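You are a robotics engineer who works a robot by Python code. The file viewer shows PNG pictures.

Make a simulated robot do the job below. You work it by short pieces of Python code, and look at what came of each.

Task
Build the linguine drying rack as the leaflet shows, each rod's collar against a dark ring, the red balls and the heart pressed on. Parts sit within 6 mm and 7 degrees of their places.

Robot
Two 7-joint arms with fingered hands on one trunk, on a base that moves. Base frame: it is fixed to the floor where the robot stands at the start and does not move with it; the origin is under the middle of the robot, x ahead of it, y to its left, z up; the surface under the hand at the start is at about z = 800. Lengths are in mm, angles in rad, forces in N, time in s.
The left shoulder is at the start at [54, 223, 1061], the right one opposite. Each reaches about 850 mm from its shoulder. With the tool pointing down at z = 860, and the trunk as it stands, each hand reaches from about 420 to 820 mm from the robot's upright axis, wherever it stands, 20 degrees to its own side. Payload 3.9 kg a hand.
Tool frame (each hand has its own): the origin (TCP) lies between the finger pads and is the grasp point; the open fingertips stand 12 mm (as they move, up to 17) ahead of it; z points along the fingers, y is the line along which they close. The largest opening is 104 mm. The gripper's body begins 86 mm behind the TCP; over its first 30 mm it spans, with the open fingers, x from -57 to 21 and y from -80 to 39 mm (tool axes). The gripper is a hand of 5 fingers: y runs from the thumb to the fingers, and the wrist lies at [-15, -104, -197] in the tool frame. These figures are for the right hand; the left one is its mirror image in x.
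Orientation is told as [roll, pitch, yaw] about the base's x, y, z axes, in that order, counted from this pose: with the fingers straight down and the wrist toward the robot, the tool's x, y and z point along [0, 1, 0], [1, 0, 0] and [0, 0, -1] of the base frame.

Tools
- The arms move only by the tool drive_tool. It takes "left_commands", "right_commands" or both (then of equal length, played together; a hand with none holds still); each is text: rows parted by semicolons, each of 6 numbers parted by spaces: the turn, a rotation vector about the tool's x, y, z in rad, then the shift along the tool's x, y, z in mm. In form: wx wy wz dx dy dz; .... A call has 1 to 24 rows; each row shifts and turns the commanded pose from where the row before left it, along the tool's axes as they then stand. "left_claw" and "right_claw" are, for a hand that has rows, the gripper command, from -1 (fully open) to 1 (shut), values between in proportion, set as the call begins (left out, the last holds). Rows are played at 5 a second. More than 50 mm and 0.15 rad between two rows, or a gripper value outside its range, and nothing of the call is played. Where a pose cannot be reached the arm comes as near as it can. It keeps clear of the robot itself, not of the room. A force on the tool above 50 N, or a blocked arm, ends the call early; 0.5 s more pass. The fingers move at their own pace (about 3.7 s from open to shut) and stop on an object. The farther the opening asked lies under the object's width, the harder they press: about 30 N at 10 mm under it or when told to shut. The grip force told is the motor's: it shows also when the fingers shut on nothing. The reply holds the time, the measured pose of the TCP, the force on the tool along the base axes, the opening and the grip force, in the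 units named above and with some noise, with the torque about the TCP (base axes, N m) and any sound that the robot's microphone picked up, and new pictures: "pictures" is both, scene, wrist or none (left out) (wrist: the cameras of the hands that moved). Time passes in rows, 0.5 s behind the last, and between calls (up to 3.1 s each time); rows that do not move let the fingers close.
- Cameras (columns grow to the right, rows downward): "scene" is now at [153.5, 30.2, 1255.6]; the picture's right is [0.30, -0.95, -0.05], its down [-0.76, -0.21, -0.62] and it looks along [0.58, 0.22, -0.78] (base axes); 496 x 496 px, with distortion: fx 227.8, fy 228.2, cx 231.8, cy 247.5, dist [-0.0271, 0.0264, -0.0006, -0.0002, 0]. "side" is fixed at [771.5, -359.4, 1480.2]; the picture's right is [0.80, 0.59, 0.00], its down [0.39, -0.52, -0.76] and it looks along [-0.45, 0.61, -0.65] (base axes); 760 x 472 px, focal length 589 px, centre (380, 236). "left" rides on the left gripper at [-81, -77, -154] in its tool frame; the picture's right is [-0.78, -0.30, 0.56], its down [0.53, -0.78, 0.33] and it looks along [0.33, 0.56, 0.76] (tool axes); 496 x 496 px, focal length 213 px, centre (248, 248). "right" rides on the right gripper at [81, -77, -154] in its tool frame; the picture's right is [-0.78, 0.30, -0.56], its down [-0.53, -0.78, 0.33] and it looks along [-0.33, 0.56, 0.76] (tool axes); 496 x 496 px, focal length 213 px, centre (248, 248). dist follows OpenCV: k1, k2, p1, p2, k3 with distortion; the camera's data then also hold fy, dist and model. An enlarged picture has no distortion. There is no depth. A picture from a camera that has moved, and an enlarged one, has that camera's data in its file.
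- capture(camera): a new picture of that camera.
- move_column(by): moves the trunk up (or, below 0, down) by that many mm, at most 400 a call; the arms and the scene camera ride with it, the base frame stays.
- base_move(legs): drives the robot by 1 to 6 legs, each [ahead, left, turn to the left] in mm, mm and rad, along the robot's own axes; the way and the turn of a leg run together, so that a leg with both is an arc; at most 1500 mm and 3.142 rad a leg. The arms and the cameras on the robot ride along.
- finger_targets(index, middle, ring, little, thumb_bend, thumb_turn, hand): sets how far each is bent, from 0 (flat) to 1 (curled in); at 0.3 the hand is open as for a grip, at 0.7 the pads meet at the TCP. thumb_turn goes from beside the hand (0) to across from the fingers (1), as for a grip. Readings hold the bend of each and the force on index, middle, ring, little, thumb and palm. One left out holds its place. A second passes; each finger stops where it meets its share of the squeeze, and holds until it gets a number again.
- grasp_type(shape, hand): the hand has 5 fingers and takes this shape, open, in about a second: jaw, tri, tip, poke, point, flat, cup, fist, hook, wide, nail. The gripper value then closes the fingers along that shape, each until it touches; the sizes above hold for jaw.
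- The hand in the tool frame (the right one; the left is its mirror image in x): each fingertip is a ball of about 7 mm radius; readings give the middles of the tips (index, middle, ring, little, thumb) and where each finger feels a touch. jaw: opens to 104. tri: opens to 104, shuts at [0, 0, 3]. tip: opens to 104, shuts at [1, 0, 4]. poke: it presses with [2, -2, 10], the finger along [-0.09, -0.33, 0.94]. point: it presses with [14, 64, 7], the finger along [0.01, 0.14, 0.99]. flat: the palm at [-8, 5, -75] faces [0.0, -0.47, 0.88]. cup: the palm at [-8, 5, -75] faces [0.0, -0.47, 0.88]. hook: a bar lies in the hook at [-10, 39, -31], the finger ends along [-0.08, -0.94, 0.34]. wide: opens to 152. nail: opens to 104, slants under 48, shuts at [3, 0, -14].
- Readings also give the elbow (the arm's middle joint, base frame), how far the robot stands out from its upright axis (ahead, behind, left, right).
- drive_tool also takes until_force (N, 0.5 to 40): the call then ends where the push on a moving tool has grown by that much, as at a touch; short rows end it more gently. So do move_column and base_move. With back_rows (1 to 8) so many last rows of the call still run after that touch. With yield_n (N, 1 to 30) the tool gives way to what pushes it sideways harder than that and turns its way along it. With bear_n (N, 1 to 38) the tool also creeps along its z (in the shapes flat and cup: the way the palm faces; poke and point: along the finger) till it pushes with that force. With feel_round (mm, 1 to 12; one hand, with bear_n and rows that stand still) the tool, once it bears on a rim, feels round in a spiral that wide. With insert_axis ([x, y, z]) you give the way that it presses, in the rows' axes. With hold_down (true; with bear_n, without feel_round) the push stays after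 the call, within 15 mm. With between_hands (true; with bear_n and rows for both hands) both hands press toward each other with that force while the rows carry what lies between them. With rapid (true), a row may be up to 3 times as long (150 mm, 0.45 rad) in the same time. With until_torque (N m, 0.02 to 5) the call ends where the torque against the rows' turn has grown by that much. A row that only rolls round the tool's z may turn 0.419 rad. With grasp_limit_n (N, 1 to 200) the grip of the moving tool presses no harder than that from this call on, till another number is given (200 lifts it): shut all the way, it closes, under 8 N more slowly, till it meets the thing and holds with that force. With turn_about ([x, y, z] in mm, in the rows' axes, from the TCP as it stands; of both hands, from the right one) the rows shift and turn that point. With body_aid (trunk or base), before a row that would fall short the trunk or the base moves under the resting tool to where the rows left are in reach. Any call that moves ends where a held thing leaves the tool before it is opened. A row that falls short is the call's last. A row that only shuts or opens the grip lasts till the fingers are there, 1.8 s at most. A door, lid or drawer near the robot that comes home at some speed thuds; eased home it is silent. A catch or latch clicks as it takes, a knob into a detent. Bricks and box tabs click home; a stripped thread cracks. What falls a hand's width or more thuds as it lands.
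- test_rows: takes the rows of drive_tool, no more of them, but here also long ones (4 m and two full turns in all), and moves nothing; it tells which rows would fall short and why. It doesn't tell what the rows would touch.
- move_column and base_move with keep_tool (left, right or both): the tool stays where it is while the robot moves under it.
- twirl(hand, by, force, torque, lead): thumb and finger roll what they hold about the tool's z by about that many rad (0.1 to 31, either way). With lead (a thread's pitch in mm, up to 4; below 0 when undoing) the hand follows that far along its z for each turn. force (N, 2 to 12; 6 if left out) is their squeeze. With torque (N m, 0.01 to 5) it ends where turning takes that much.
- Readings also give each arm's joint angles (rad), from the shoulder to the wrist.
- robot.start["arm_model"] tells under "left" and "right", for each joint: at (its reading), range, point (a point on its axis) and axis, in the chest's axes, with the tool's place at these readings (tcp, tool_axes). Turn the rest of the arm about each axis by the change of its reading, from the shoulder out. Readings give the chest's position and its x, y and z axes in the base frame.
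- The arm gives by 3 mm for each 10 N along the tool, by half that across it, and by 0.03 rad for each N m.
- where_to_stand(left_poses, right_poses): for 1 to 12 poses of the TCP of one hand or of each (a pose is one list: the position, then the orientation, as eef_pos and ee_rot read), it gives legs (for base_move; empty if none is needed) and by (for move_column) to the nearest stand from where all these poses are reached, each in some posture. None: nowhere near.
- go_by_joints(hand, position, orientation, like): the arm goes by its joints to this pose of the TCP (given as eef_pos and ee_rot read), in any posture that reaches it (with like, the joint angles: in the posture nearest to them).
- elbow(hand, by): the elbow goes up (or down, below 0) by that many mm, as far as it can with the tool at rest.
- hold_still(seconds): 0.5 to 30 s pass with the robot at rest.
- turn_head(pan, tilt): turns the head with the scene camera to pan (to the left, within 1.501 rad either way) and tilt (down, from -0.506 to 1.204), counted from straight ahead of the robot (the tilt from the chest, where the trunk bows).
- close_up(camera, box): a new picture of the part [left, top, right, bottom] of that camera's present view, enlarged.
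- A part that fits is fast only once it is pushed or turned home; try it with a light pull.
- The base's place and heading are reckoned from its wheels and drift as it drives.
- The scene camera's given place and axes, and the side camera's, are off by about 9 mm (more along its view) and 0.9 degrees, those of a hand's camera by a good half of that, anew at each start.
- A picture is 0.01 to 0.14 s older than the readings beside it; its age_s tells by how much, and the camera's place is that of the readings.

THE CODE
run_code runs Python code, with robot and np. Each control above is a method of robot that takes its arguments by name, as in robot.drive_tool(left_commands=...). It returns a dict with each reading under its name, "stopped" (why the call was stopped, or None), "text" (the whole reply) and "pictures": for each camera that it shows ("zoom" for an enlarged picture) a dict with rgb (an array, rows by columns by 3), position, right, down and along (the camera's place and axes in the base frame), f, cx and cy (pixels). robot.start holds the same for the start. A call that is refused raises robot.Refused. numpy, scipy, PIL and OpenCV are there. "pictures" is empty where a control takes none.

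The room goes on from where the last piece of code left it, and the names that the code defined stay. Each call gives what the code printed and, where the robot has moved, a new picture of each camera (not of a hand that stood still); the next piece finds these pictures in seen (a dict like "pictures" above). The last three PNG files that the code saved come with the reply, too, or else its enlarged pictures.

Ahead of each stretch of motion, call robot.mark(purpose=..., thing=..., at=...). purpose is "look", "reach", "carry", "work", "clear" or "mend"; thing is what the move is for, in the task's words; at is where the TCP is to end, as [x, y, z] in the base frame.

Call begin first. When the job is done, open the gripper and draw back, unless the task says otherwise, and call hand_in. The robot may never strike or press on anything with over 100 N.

Request:
begin()

```text
The code runs in /workdir/runs/start0.
clock: 0.0
left_eef_pos: [432.5, 439.7, 1111.9]
left_ee_rot: [-0.003, 0.0, 0.0]
left_force: [0.0, 0.7, -0.2]
left_torque: [0.03, -0.01, -0.01]
left_grip_width: 103.4
left_grip_force: 0.0
left_shape: jaw
left_bend: [0.3, 0.3, 0.3, 0.3, 0.3, 0.97]
left_finger forces: [0.1, 0.0, 0.0, 0.0, 0.1, 0.1]
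left_fingertips: [[-5.8, 58.1, 2.4], [10.7, 58.8, 4.1], [27.8, 60.0, 0.4], [42.7, 56.6, -19.1], [-0.2, -58.5, 2.0]]
left_joint angles: [0.15, 1.873, 0.562, 1.751, 1.787, -1.422, 0.337]
left_elbow: [71.6, 532.0, 1168.5]
right_eef_pos: [436.2, -24.4, 1027.5]
right_ee_rot: [0.0, 0.002, 0.0]
right_force: [0.9, 0.0, -0.1]
right_torque: [0.01, 0.02, 0.0]
right_grip_width: 103.5
right_grip_force: 0.1
right_shape: jaw
right_bend: [0.3, 0.3, 0.3, 0.3, 0.3, 0.97]
right_finger forces: [0.1, 0.0, 0.0, 0.0, 0.0, 0.0]
right_fingertips: [[5.8, 57.6, 3.4], [-11.0, 59.5, 4.9], [-27.4, 59.9, -0.5], [-43.5, 57.6, -19.3], [-0.2, -58.8, 2.5]]
right_joint angles: [2.41, 0.429, -1.735, 2.023, -1.602, 1.422, -1.548]
right_elbow: [291.1, -342.4, 1255.4]
trunk travel left (down, up): [-184.0, 207.0]
robot x, y, heading: [1.0, -1.3, 0.002]
stands out: [512.0, 421.0, 605.0, 403.0]
chest position: [15.5, 1.4, 1066.9]
chest axes: [[0.9881, -0.0003, -0.1536], [0.0, 1.0, -0.0017], [0.1536, 0.0017, 0.9881]]
head pan, tilt: [0.311, 0.754]
at 0 s; pictures: scene, right, left, side
```

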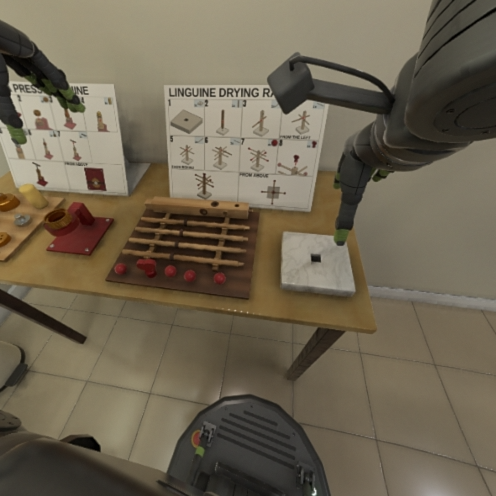

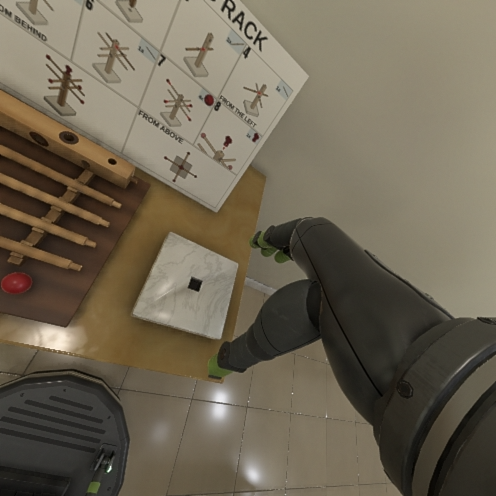

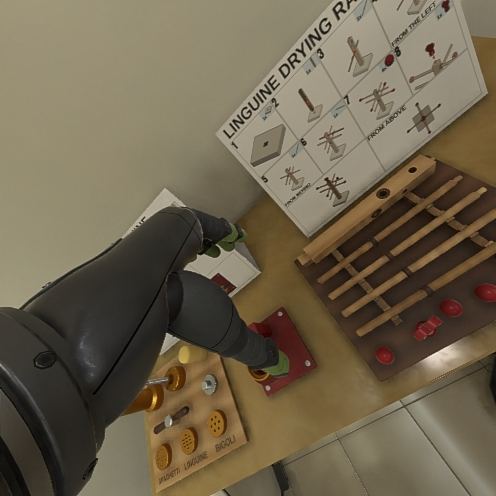

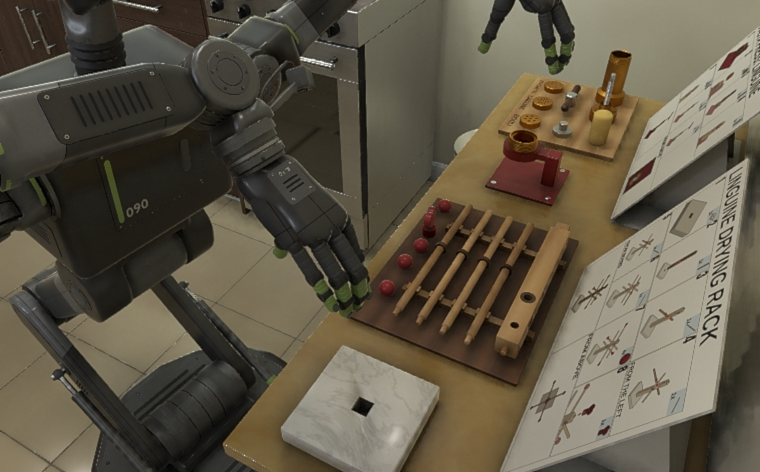

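```python
from PIL import Image
import os
def save(p,name):
    Image.fromarray(np.asarray(p['rgb']).astype('uint8')).save(name)
print(robot.start.keys())
r=robot.close_up(camera='scene',box=[160,75,330,215]); z1=r['pictures']['zoom']; save(z1,'a.png')
print(r['text'])
print({k:(v if k!='rgb' else v.shape) for k,v in z1.items()})
r=robot.close_up(camera='scene',box=[100,180,270,310]); z2=r['pictures']['zoom']; save(z2,'b.png')
r=robot.close_up(camera='side',box=[340,180,590,390]); z3=r['pictures']['zoom']; save(z3,'c.png')
print(robot.start['arm_model'])
for k,p in robot.start['pictures'].items(): print(k,{k:(v if k!='rgb' else v.shape) for k,v in p.items()})
```

```text
dict_keys(['stopped', 'text', 'clock', 'left_eef_pos', 'left_ee_rot', 'left_force', 'left_torque', 'left_grip_width', 'left_grip_force', 'left_shape', 'left_bend', 'left_finger forces', 'left_fingertips', 'left_joint angles', 'left_elbow', 'right_eef_pos', 'right_ee_rot', 'right_force', 'right_torque', 'right_grip_width', 'right_grip_force', 'right_shape', 'right_bend', 'right_finger forces', 'right_fingertips', 'right_joint angles', 'right_elbow', 'trunk travel left (down, up)', 'robot x, y, heading', 'stands out', 'chest position', 'chest axes', 'head pan, tilt', 'pictures', 'arm_model'])
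2.90 times; it has an f, cx and cy of its own
{'position': array([ 153.5,   30.2, 1255.6]), 'right': array([ 0.3015, -0.9524, -0.0453]), 'down': array([-0.7565, -0.21  , -0.6194]), 'along': array([ 0.5804,  0.221 , -0.7838]), 'f': 660.8, 'cx': 209.2, 'cy': 546.0, 'age_s': 0.052, 'rgb': (496, 496, 3)}
{'left': {'at': [0.15027, 1.87187, 0.5613, 1.75039, 1.78757, -1.42314, 0.33598], 'range': [[-1.15192, 2.96706], [-0.40143, 2.56563], [-2.56563, 2.56563], [0.03491, 2.51327], [-2.86234, 2.86234], [-2.00713, 2.00713], [-3.00197, 3.00197]], 'point': [[38.9, 151.7, 0.8], [38.9, 221.3, 0.9], [34.5, 315.1, 29.8], [39.4, 530.8, 110.0], [114.4, 517.4, 172.9], [269.9, 450.2, 289.5], [309.4, 450.3, 251.2]], 'axis': [[0.0003, -1.0, -0.0017], [0.9886, 0.0, 0.1505], [0.0449, -0.9545, -0.2948], [0.6479, 0.2524, -0.7187], [-0.7562, 0.3267, -0.5669], [-0.2289, -0.9438, -0.2385], [-0.7175, -0.002, 0.6965]], 'slides': [False, False, False, False, False, False, False], 'tcp': [403.5, 435.7, 110.7], 'tool_axes': [[-0.0008, 1.0, 0.0021], [0.9881, 0.0005, 0.1539], [0.1539, 0.0022, -0.9881]]}, 'right': {'at': [2.41082, 0.4297, -1.73433, 2.02301, -1.60151, 1.42244, -1.54863], 'range': [[-1.15192, 2.96706], [-0.40143, 2.56563], [-2.56563, 2.56563], [0.03491, 2.51327], [-2.86234, 2.86234], [-2.00713, 2.00713], [-3.00197, 3.00197]], 'point': [[39.0, -155.3, 0.2], [39.0, -224.8, 0.1], [98.6, -265.9, 66.6], [245.5, -343.7, 225.8], [268.6, -247.7, 228.5], [287.3, -44.3, 204.5], [326.7, -44.2, 166.2]], 'axis': [[0.0003, -1.0, -0.0017], [0.7452, 0.0013, -0.6668], [0.6063, -0.4176, 0.6768], [-0.6901, 0.1466, 0.7087], [0.0905, 0.9891, -0.1164], [-0.6965, -0.0207, -0.7173], [0.7174, 0.0019, -0.6967]], 'slides': [False, False, False, False, False, False, False], 'tcp': [420.8, -28.9, 25.7], 'tool_axes': [[-0.0004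, 1.0, 0.0023], [0.9881, 0.0, 0.1537], [0.1537, 0.0024, -0.9881]]}}
scene {'position': array([ 153.5,   30.2, 1255.6]), 'right': array([ 0.3015, -0.9524, -0.0453]), 'down': array([-0.7565, -0.21  , -0.6194]), 'along': array([ 0.5804,  0.221 , -0.7838]), 'f': 227.8, 'cx': 231.8, 'cy': 247.5, 'fy': 228.2, 'dist': array([-0.0271,  0.0264, -0.0006, -0.0002,  0.    ]), 'model': 'radial', 'age_s': 0.052, 'rgb': (496, 496, 3)}
right {'position': array([ 359.3,   56.7, 1179.9]), 'right': array([ 0.2966, -0.7758,  0.5569]), 'down': array([-0.7768, -0.5352, -0.3319]), 'along': array([ 0.5555, -0.3342, -0.7614]), 'f': 213.1, 'cx': 248.0, 'cy': 248.0, 'age_s': 0.045, 'rgb': (496, 496, 3)}
left {'position': array([ 355.4,  357.7, 1267.2]), 'right': array([-0.2957, -0.7768, -0.556 ]), 'down': array([-0.7774,  0.534 , -0.3326]), 'along': array([ 0.5552,  0.3339, -0.7617]), 'f': 213.1, 'cx': 248.0, 'cy': 248.0, 'age_s': 0.03, 'rgb': (496, 496, 3)}
side {'position': array([ 771.5, -359.4, 1480.2]), 'right': array([0.8043, 0.5942, 0.    ]), 'down': array([ 0.386 , -0.5225, -0.7603]), 'along': array([-0.4518,  0.6115, -0.6496]), 'f': 588.6, 'cx': 380.0, 'cy': 236.0, 'age_s': 0.12, 'rgb': (472, 760, 3)}
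at 0 s; pictures: a.png, b.png, c.png
```

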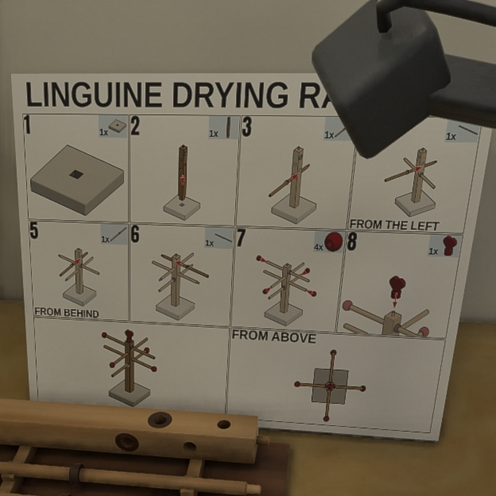

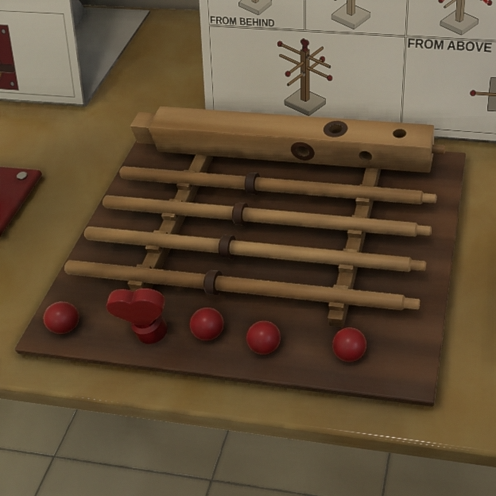

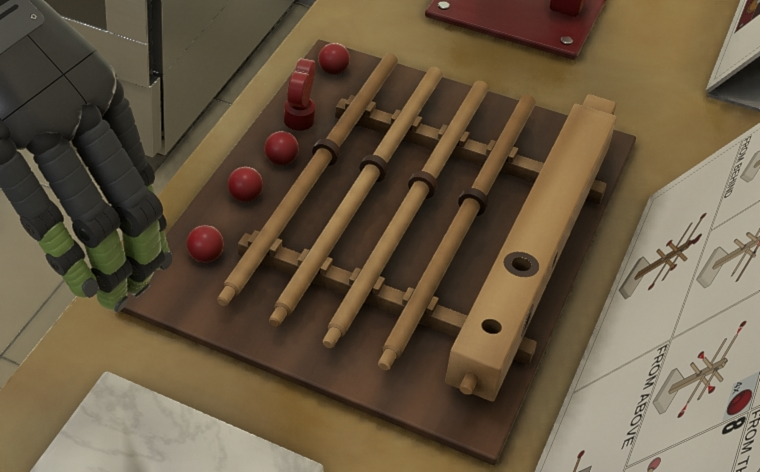

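```python
def zoom(cam,box,name=None):
    r=robot.close_up(camera=cam,box=[float(b) for b in box]); z=r['pictures']['zoom']
    if name: save(z,name)
    return z
def mosaic(zs,name,cols=2):
    ims=[np.asarray(z['rgb']).astype('uint8') if isinstance(z,dict) else z for z in zs]
    h=max(i.shape[0] for i in ims); w=max(i.shape[1] for i in ims)
    rows=(len(ims)+cols-1)//cols
    M=np.zeros((rows*h,cols*w,3),'uint8')
    for k,i in enumerate(ims): M[(k//cols)*h:(k//cols)*h+i.shape[0],(k%cols)*w:(k%cols)*w+i.shape[1]]=i
    Image.fromarray(M).save(name)
zs=[zoom('scene',b) for b in ([165,97,207,139],[202,97,244,139],[239,97,281,139],[277,99,319,141])]
mosaic(zs,'a.png')
zs=[zoom('scene',b) for b in ([165,132,207,174],[200,133,242,175],[237,135,279,177],[275,137,317,179])]
mosaic(zs,'b.png')
zs=[zoom('scene',b) for b in ([183,164,225,206],[252,168,294,210])]
mosaic(zs,'c.png')
```

```text
at 0 s; pictures: a.png, b.png, c.png
```

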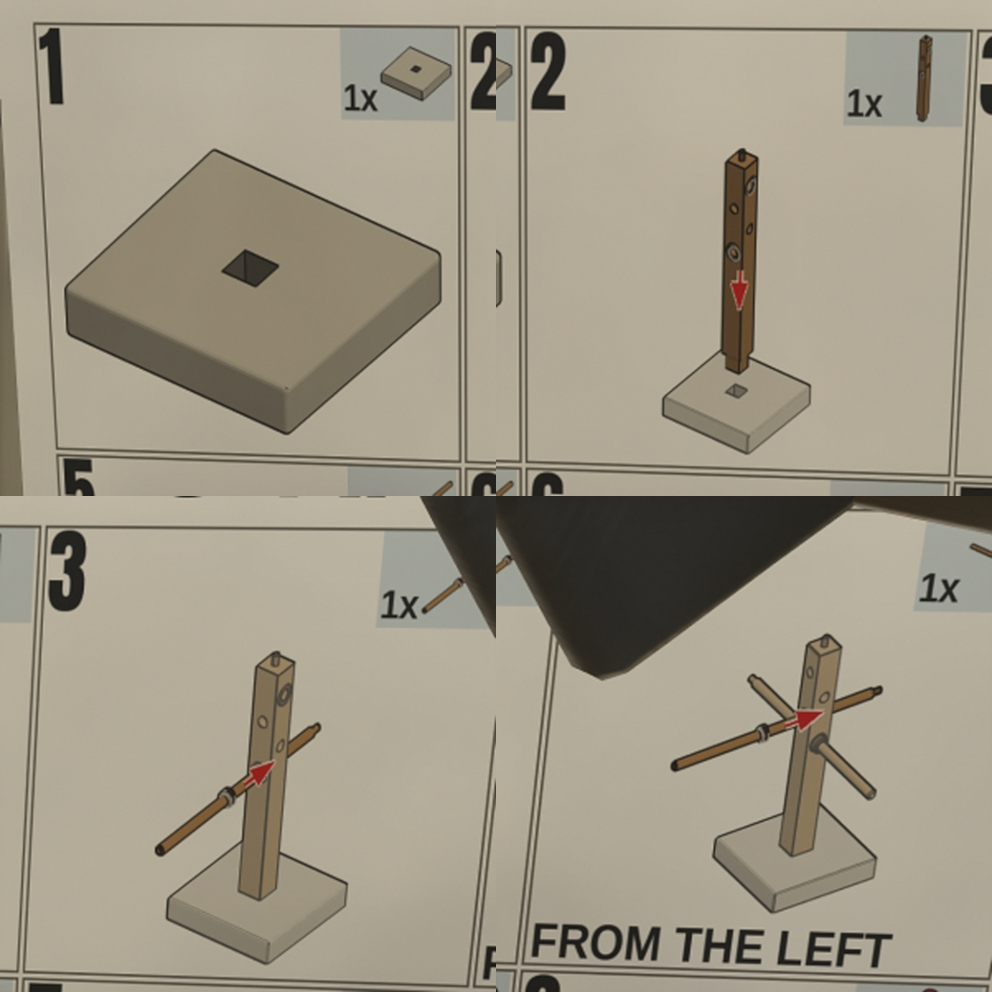

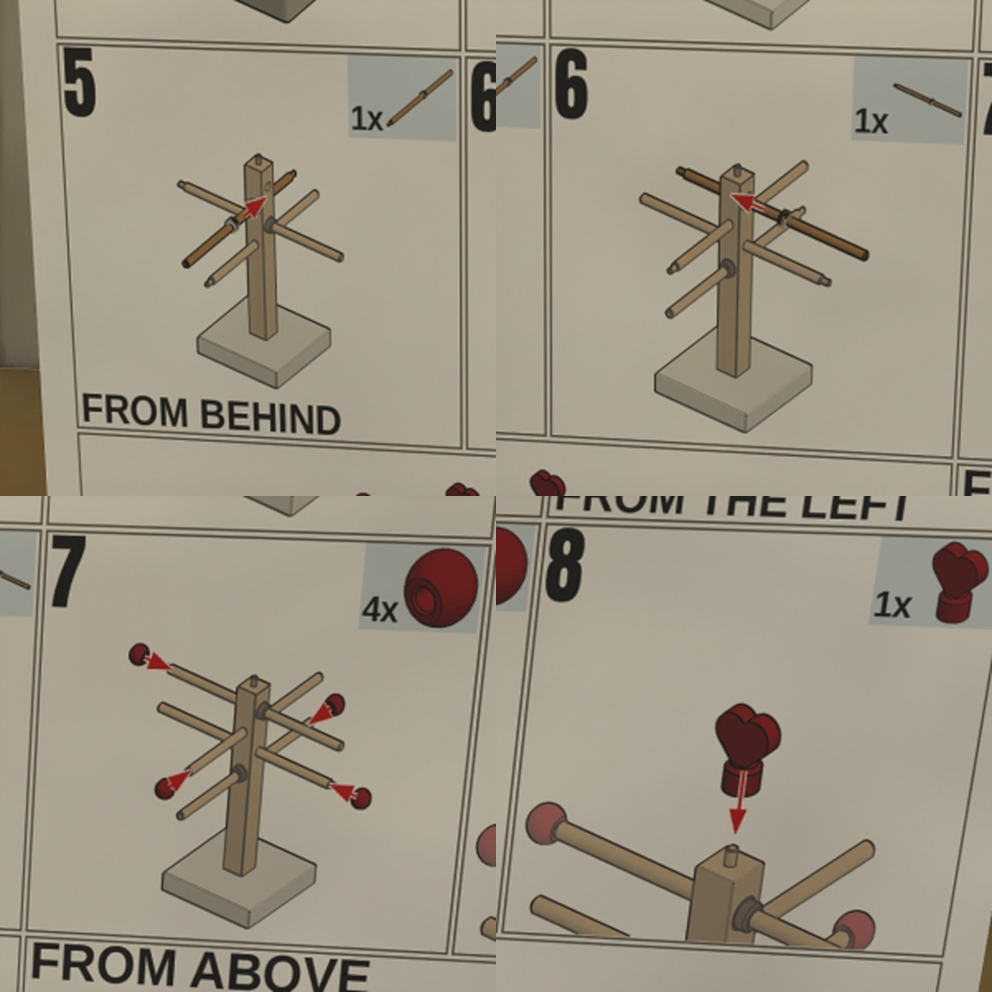

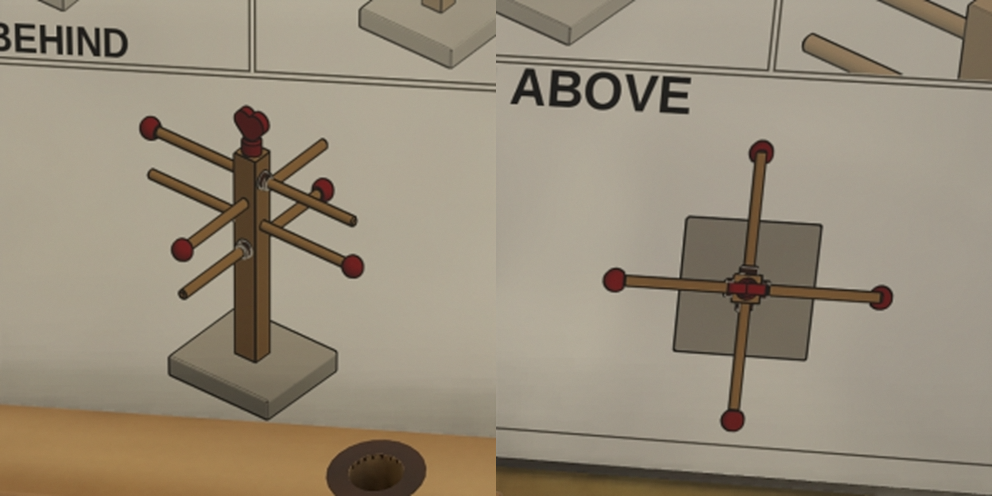

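```python
import time, pickle
Z={}
t=time.time()
Z['s_marb']=zoom('scene',[272,218,362,308],'a.png')
Z['d_marb']=zoom('side',[260,340,472,472],'b.png')
Z['r_marb']=zoom('right',[125,225,245,345],'c.png')
print(time.time()-t)
for k in Z: print(k,{a:(v if a!='rgb' else v.shape) for a,v in Z[k].items()})
print([m for m in dir(robot) if not m.startswith('_')])
```

```text
2.6536176204681396
s_marb {'position': array([ 153.5,   30.2, 1255.6]), 'right': array([ 0.3015, -0.9524, -0.0453]), 'down': array([-0.7565, -0.21  , -0.6194]), 'along': array([ 0.5804,  0.221 , -0.7838]), 'f': 1242.9, 'cx': -219.5, 'cy': 162.4, 'age_s': 0.052, 'rgb': (496, 496, 3)}
d_marb {'position': array([ 771.5, -359.4, 1480.2]), 'right': array([0.8043, 0.5942, 0.    ]), 'down': array([ 0.386 , -0.5225, -0.7603]), 'along': array([-0.4518,  0.6115, -0.6496]), 'f': 2104.8, 'cx': 430.1, 'cy': -371.9, 'age_s': 0.12, 'rgb': (472, 760, 3)}
r_marb {'position': array([ 359.3,   56.7, 1179.9]), 'right': array([ 0.2966, -0.7758,  0.5569]), 'down': array([-0.7768, -0.5352, -0.3319]), 'along': array([ 0.5555, -0.3342, -0.7614]), 'f': 880.6, 'cx': 508.4, 'cy': 95.1, 'age_s': 0.045, 'rgb': (496, 496, 3)}
['Refused', 'start']
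at 0 s; pictures: a.png, b.png, c.png
```

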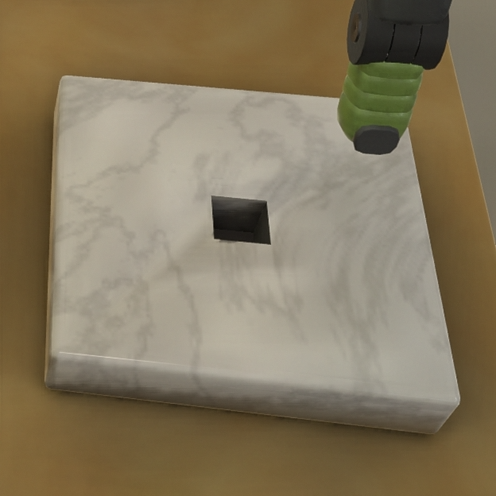

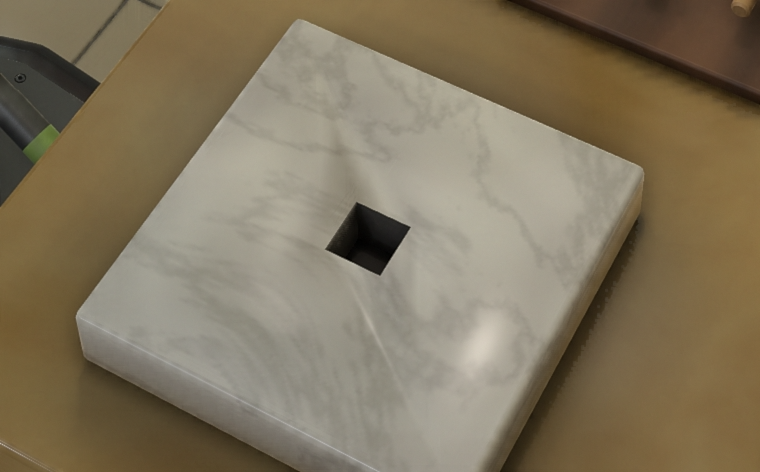

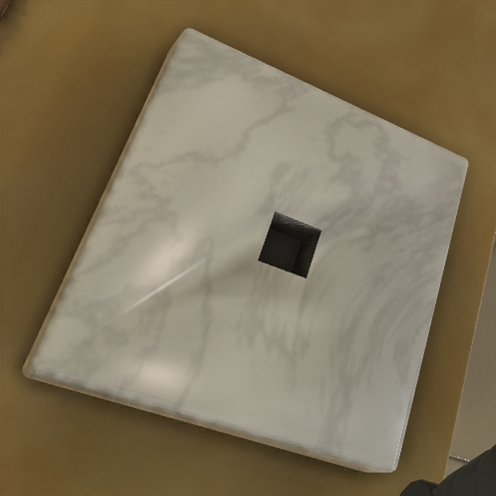

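```python
from scipy.spatial.transform import Rotation as Rot
from scipy.optimize import least_squares
import cv2
np.set_printoptions(precision=2,suppress=True,linewidth=160)
def camR(p):
    R=np.array([p['right'],p['down'],p['along']],float).T
    u,s,vt=np.linalg.svd(R); return u@vt
def ray0(p,uv):
    d=camR(p)@np.array([(uv[0]-p['cx'])/p['f'],(uv[1]-p['cy'])/p['f'],1.]); return np.array(p['position'],float),d/np.linalg.norm(d)
def tri_rays(rs):
    A=np.zeros((3,3));b=np.zeros(3)
    for o,d in rs:
        M=np.eye(3)-np.outer(d,d);A+=M;b+=M@o
    X=np.linalg.solve(A,b)
    return X,np.array([np.linalg.norm(np.cross(X-o,d)) for o,d in rs])
H={'hFL':{'s_marb':(213.5,239),'d_marb':(357,202),'r_marb':(258,261)},
   'hFR':{'s_marb':(271,244),'d_marb':(325.5,249.5),'r_marb':(307,279)},
   'hBR':{'s_marb':(267,201),'d_marb':(380.5,275),'r_marb':(321.5,229.5)},
   'hBL':{'s_marb':(211,196),'d_marb':(411,227.5),'r_marb':(274.5,211)},
   'mBL':{'s_marb':(61,75),'d_marb':(644,170),'r_marb':(187,28)},
   'mFR':{'s_marb':(459,401),'d_marb':(77,316),'r_marb':(397,470)}}
for k,o in H.items(): print(k,*tri_rays([ray0(Z[c],uv) for c,uv in o.items()]))
Z['s_mat']=z2;Z['d_mat']=z3
Z['l_mat']=zoom('left',[280,150,496,366],'a.png')
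Z['r_mat']=zoom('right',[0,90,240,330],'b.png')
Z['s_post']=zoom('scene',[195,185,260,250],'c.png')
```

```text
hFL [481.22 -23.93 825.88] [9.28 8.05 5.48]
hFR [484.37 -46.14 826.25] [9.48 8.01 5.66]
hBR [506.51 -42.79 826.05] [9.73 8.02 5.69]
hBL [503.5  -20.7  825.52] [9.4  7.91 5.57]
mBL [557.58  50.56 823.15] [8.36 7.92 5.68]
mFR [ 431.16 -116.68  825.91] [9.8  7.49 5.35]
at 0 s; pictures: a.png, b.png, c.png
```

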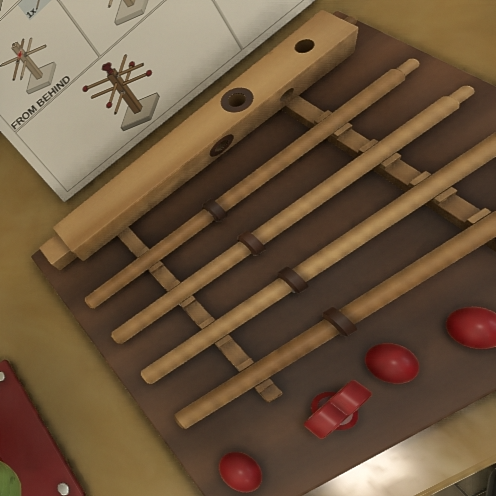

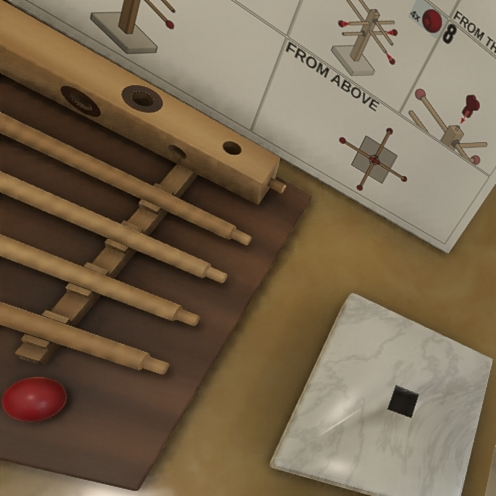

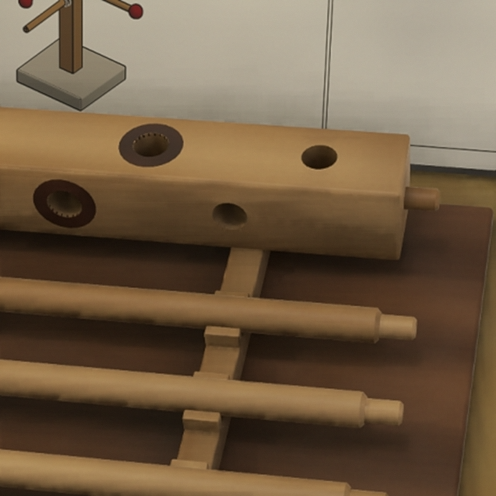

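```python
def big(cam,box,zf=4.0):
    W,Hh=(760,472) if cam=='side' else (496,496)
    tw,th=W/zf,Hh/zf
    l,t,r,b=box
    nx=max(1,int(np.ceil((r-l-3)/(tw-3))));ny=max(1,int(np.ceil((b-t-3)/(th-3))))
    xs=np.linspace(l,r-tw,nx) if nx>1 else [(l+r-tw)/2]; ys=np.linspace(t,b-th,ny) if ny>1 else [(t+b-th)/2]
    tiles=[]
    for y in ys:
        for x in xs:
            x=min(max(x,0),W-tw);y=min(max(y,0),Hh-th)
            tiles.append(zoom(cam,[x,y,x+tw,y+th]))
    f=float(np.mean([z['f'] for z in tiles]))
    x0=min(-z['cx']/z['f'] for z in tiles);x1=max((W-z['cx'])/z['f'] for z in tiles)
    y0=min(-z['cy']/z['f'] for z in tiles);y1=max((Hh-z['cy'])/z['f'] for z in tiles)
    w=int((x1-x0)*f);h=int((y1-y0)*f);cx=-x0*f;cy=-y0*f
    acc=np.zeros((h,w,3),'float32');wt=np.zeros((h,w),'float32')
    for z in tiles:
        s=f/z['f'];M=np.array([[s,0,cx-s*z['cx']],[0,s,cy-s*z['cy']]])
        im=np.asarray(z['rgb']).astype('float32');hh,ww=im.shape[:2]
        m=np.minimum.outer(np.minimum(np.arange(hh),hh-1-np.arange(hh)),np.minimum(np.arange(ww),ww-1-np.arange(ww))).astype('float32')+1e-3
        mw=cv2.warpAffine(m,M,(w,h));acc+=cv2.warpAffine(im,M,(w,h),borderMode=cv2.BORDER_REPLICATE)*mw[...,None];wt+=mw
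    out={k:np.mean([z[k] for z in tiles],axis=0) for k in ('position','right','down','along')}
    out.update(f=f,cx=cx,cy=cy,rgb=(acc/np.maximum(wt,1e-6)[...,None]).clip(0,255).astype('uint8'),cam=cam,ep=EP)
    return out
EP=0
def show(p,name,box=None,s=None,mx=1400):
    im=np.asarray(p['rgb'] if isinstance(p,dict) else p).astype('uint8')
    if box is not None: im=im[int(box[1]):int(box[3]),int(box[0]):int(box[2])]
    if s is None: s=min(1,mx/max(im.shape[:2]))
    if s!=1: im=cv2.resize(im,None,fx=s,fy=s,interpolation=cv2.INTER_AREA if s<1 else cv2.INTER_CUBIC)
    Image.fromarray(im).save(name); return s
t=time.time()
B={}
B['s0']=big('scene',[0,70,385,345],4)
B['d0']=big('side',[215,0,760,472],3)
B['r0']=big('right',[0,0,320,390],4)
B['l0']=big('left',[130,0,496,496],4)
print(time.time()-t)
for k in B: print(k,B[k]['rgb'].shape,B[k]['f'])
print(show(B['s0'],'a.png',mx=1700),show(B['d0'],'b.png',mx=1700),show(B['r0'],'c.png',mx=1700))
```

```text
29.765559911727905
s0 (1099, 1536, 3) 905.225
d0 (1416, 1635, 3) 1765.8666666666668
r0 (1560, 1280, 3) 852.2000000000002
l0 (1984, 1464, 3) 852.2000000000003
1 1 1
at 0 s; pictures: a.png, b.png, c.png
```

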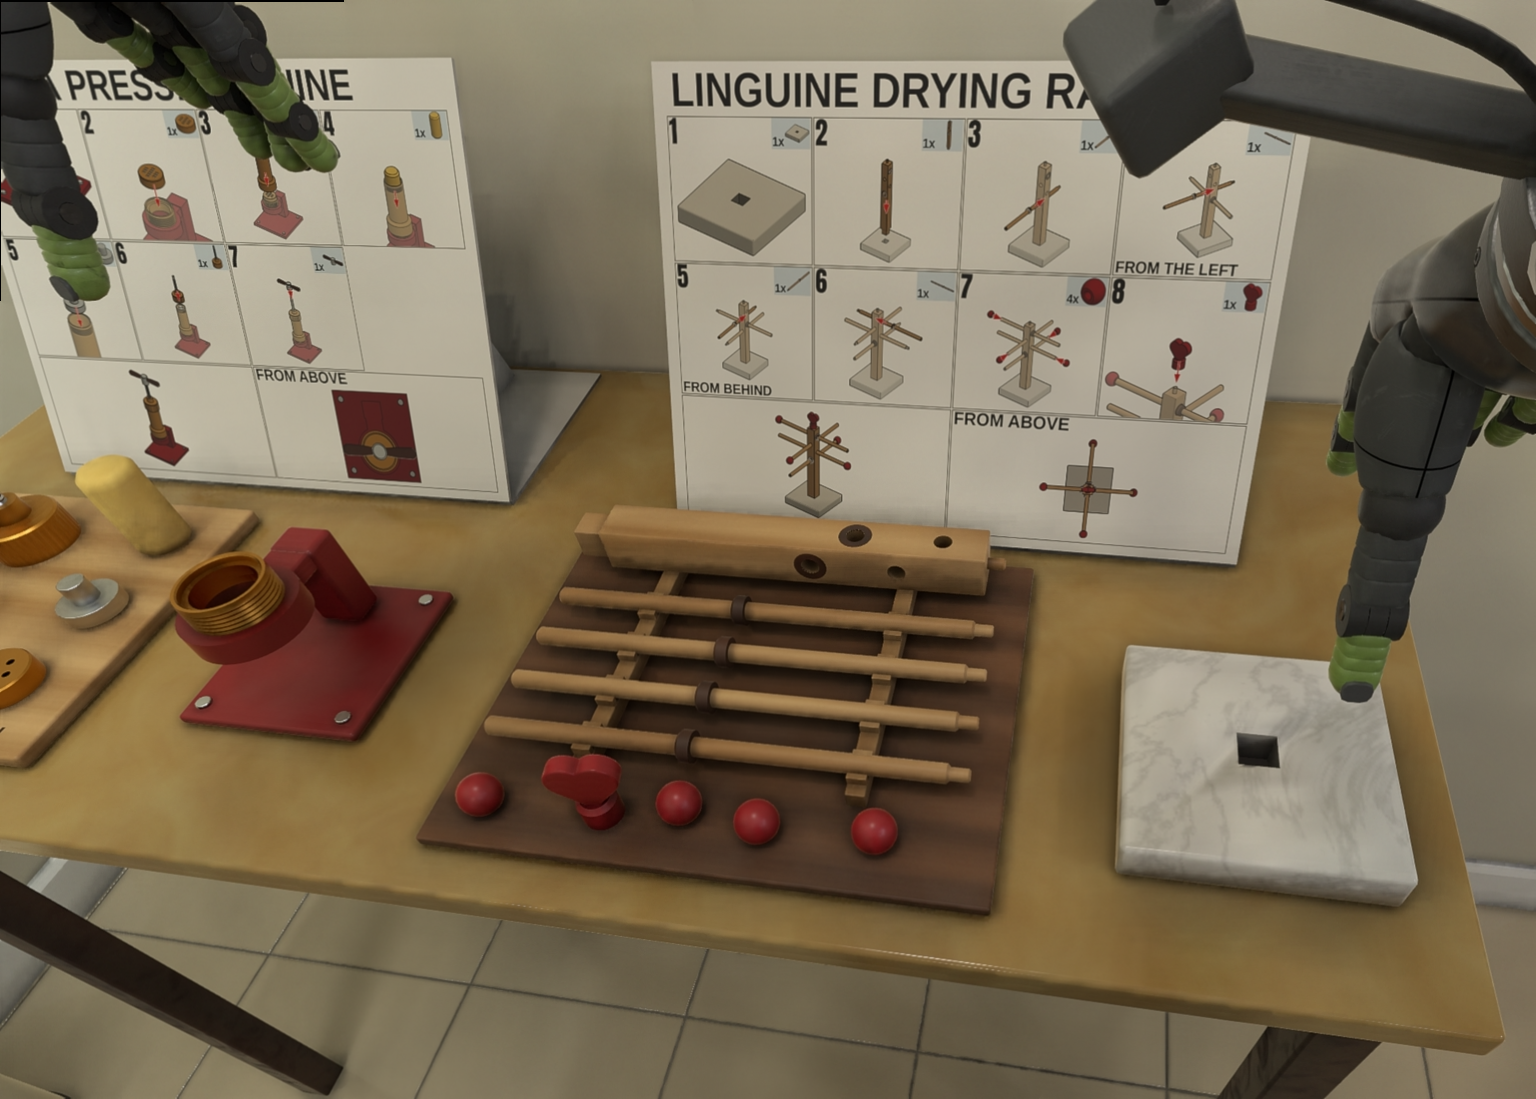

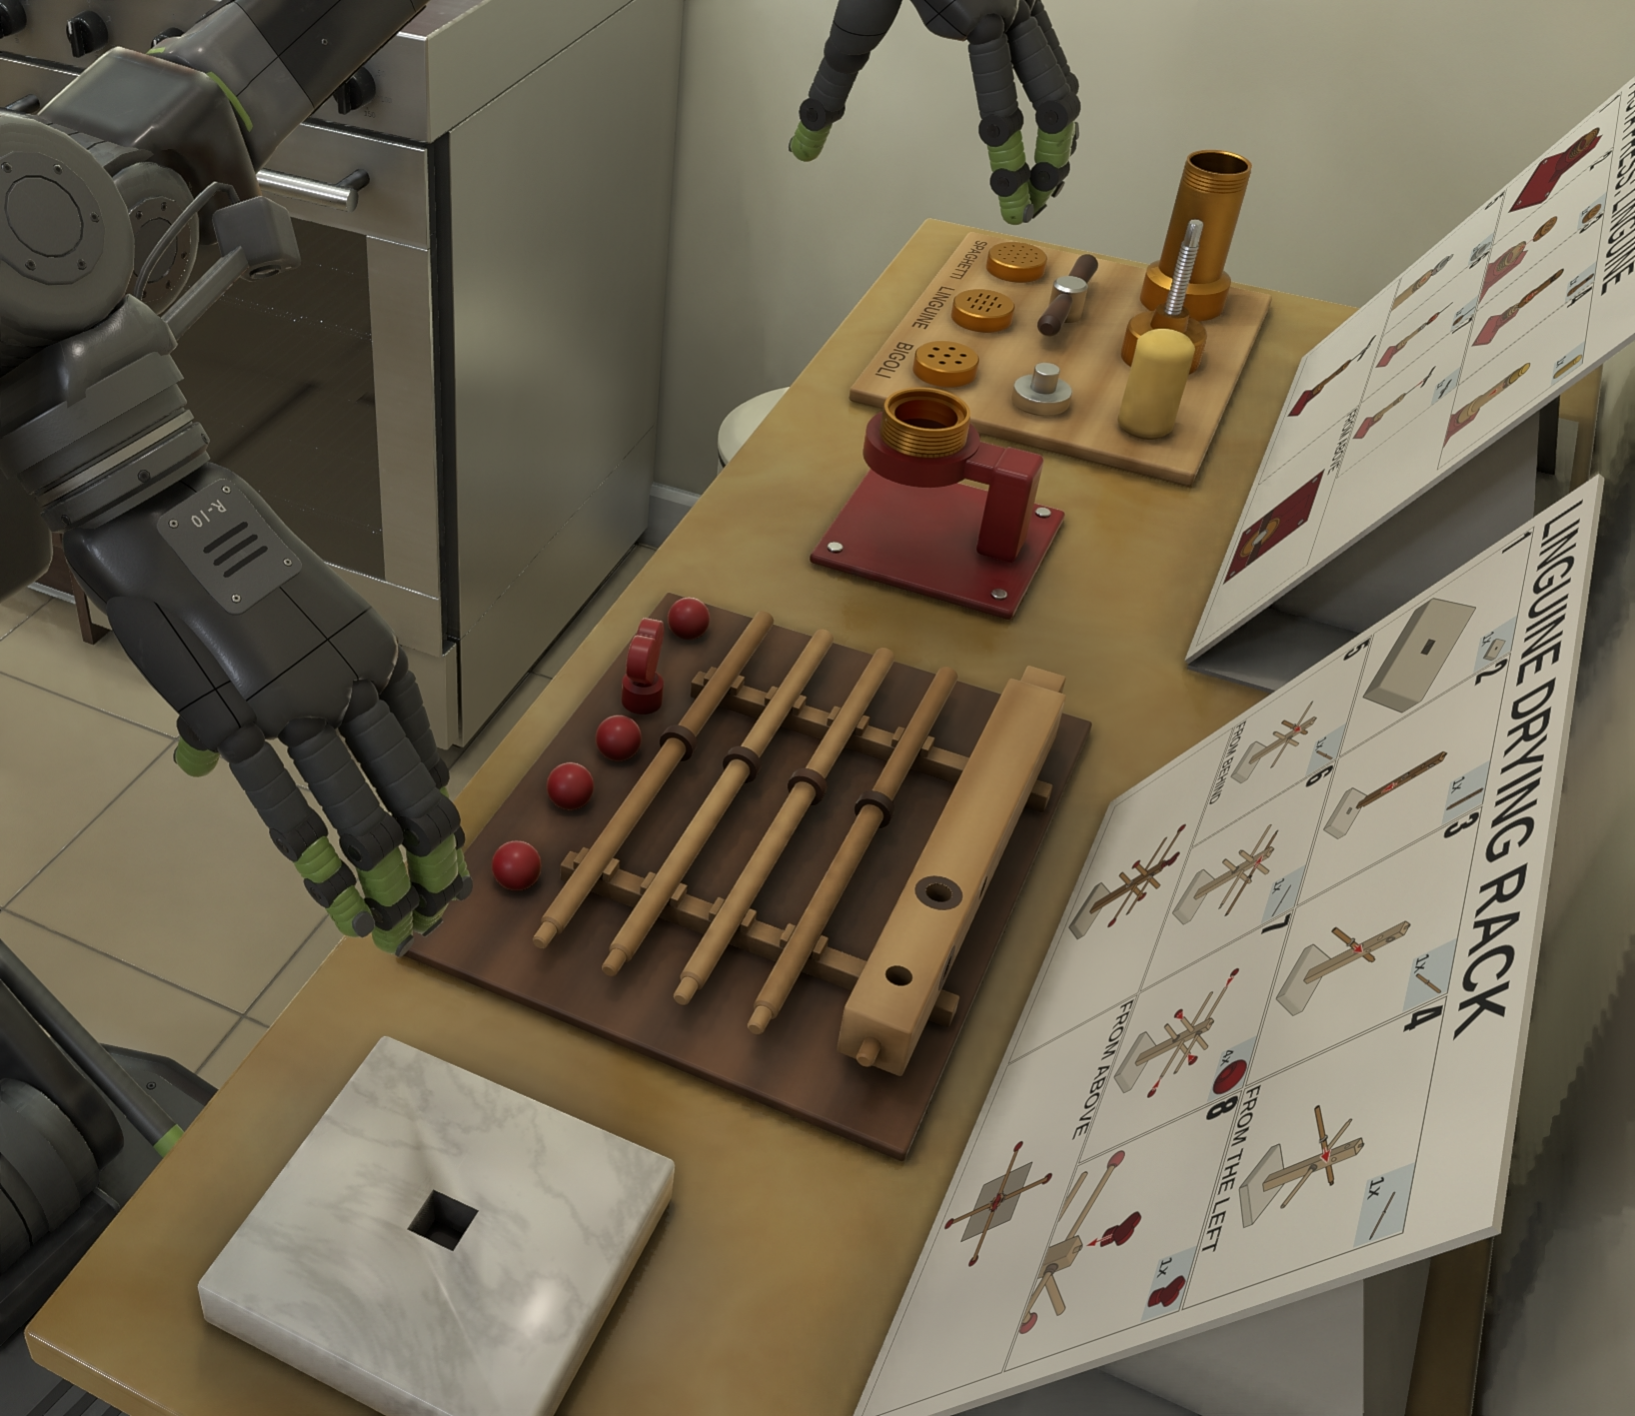

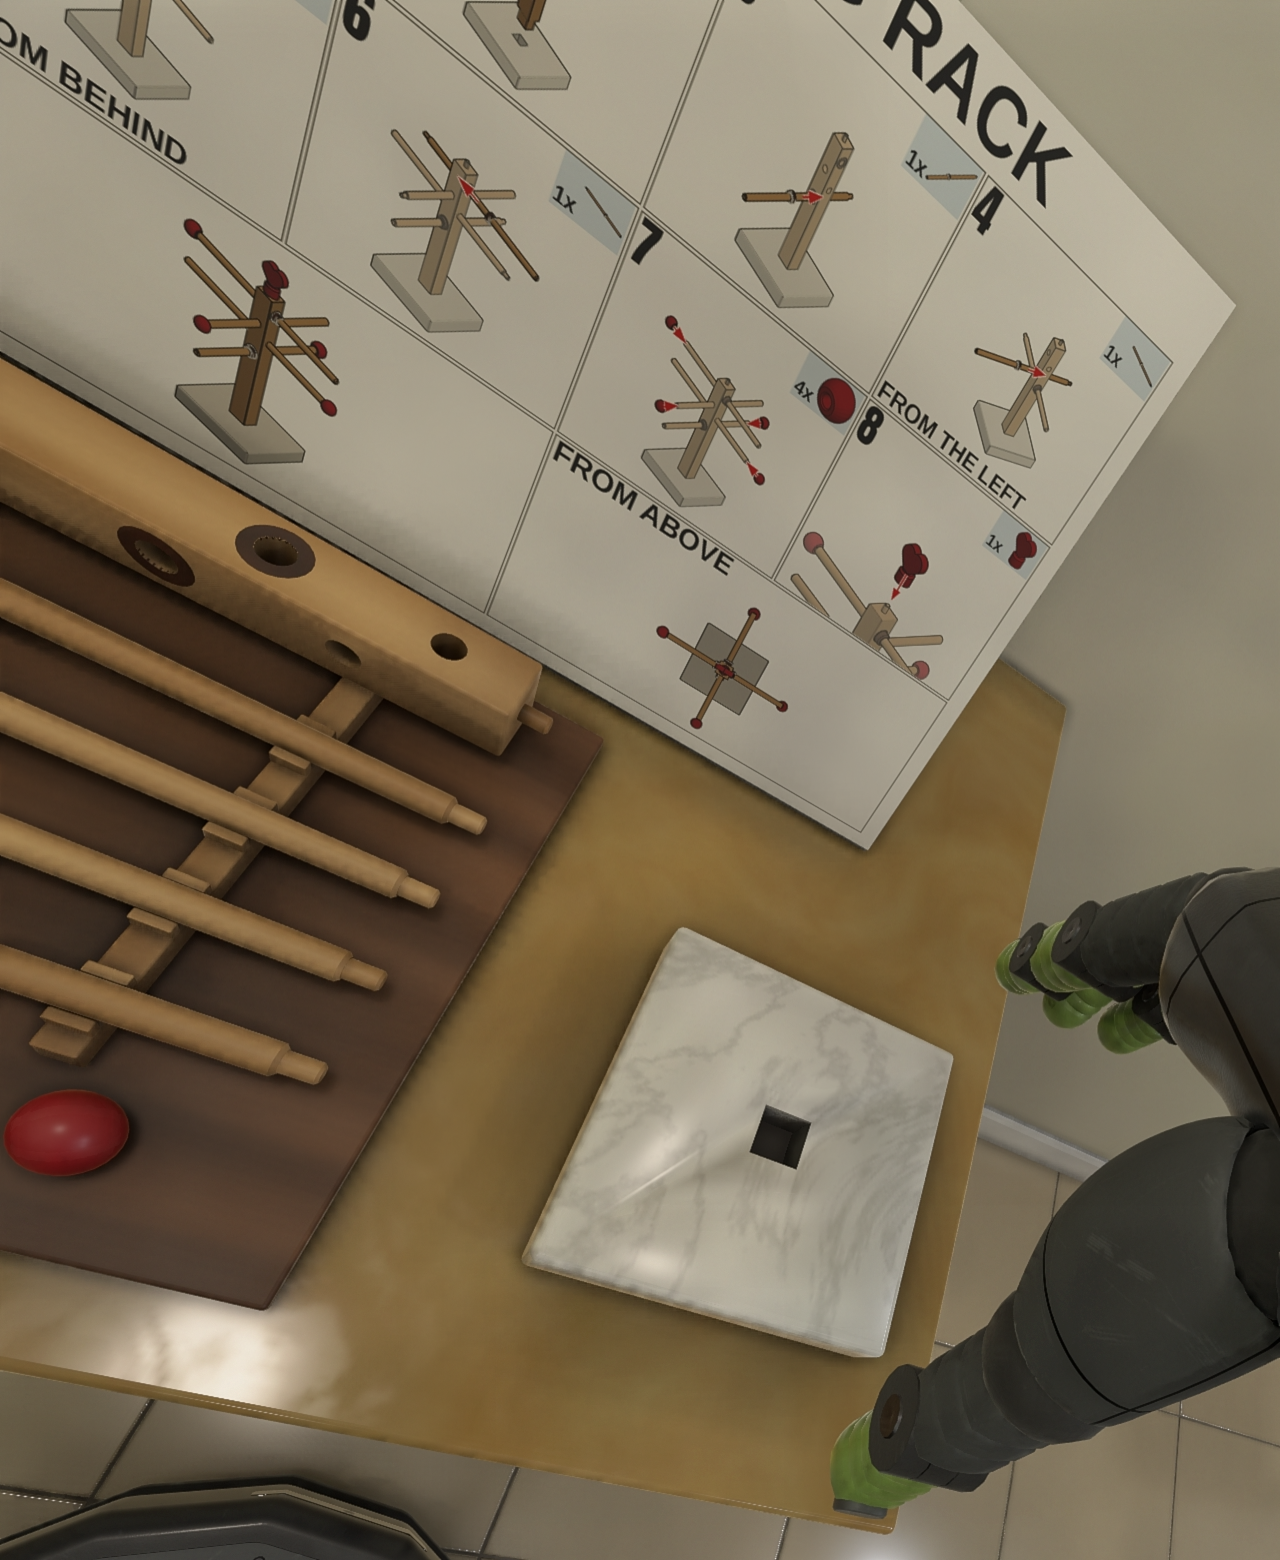

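```python
print(show(B['l0'],'a.png',mx=2000))
for k in B: print(k,{a:(v if a!='rgb' else v.shape) for a,v in B[k].items()})
pickle.dump(B,open('B.pkl','wb'))
```

```text
1
s0 {'position': array([ 153.5,   30.2, 1255.6]), 'right': array([ 0.3 , -0.95, -0.05]), 'down': array([-0.76, -0.21, -0.62]), 'along': array([ 0.58,  0.22, -0.78]), 'f': 905.225, 'cx': 922.7963686996801, 'cy': 708.4718016821603, 'rgb': (1099, 1536, 3), 'cam': 'scene', 'ep': 0}
d0 {'position': array([ 771.5, -359.4, 1480.2]), 'right': array([0.8 , 0.59, 0.  ]), 'down': array([ 0.39, -0.52, -0.76]), 'along': array([-0.45,  0.61, -0.65]), 'f': 1765.8666666666668, 'cx': 495.0345884529001, 'cy': 708.0064473510372, 'rgb': (1416, 1635, 3), 'cam': 'side', 'ep': 0}
r0 {'position': array([ 359.3,   56.7, 1179.9]), 'right': array([ 0.3 , -0.78,  0.56]), 'down': array([-0.78, -0.54, -0.33]), 'along': array([ 0.56, -0.33, -0.76]), 'f': 852.2000000000002, 'cx': 992.0000000000002, 'cy': 992.0000000000002, 'rgb': (1560, 1280, 3), 'cam': 'right', 'ep': 0}
l0 {'position': array([ 355.4,  357.7, 1267.2]), 'right': array([-0.3 , -0.78, -0.56]), 'down': array([-0.78,  0.53, -0.33]), 'along': array([ 0.56,  0.33, -0.76]), 'f': 852.2000000000003, 'cx': 472.00000000000017, 'cy': 992.0000000000003, 'rgb': (1984, 1464, 3), 'cam': 'left', 'ep': 0}
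at 0 s; pictures: a.png
```

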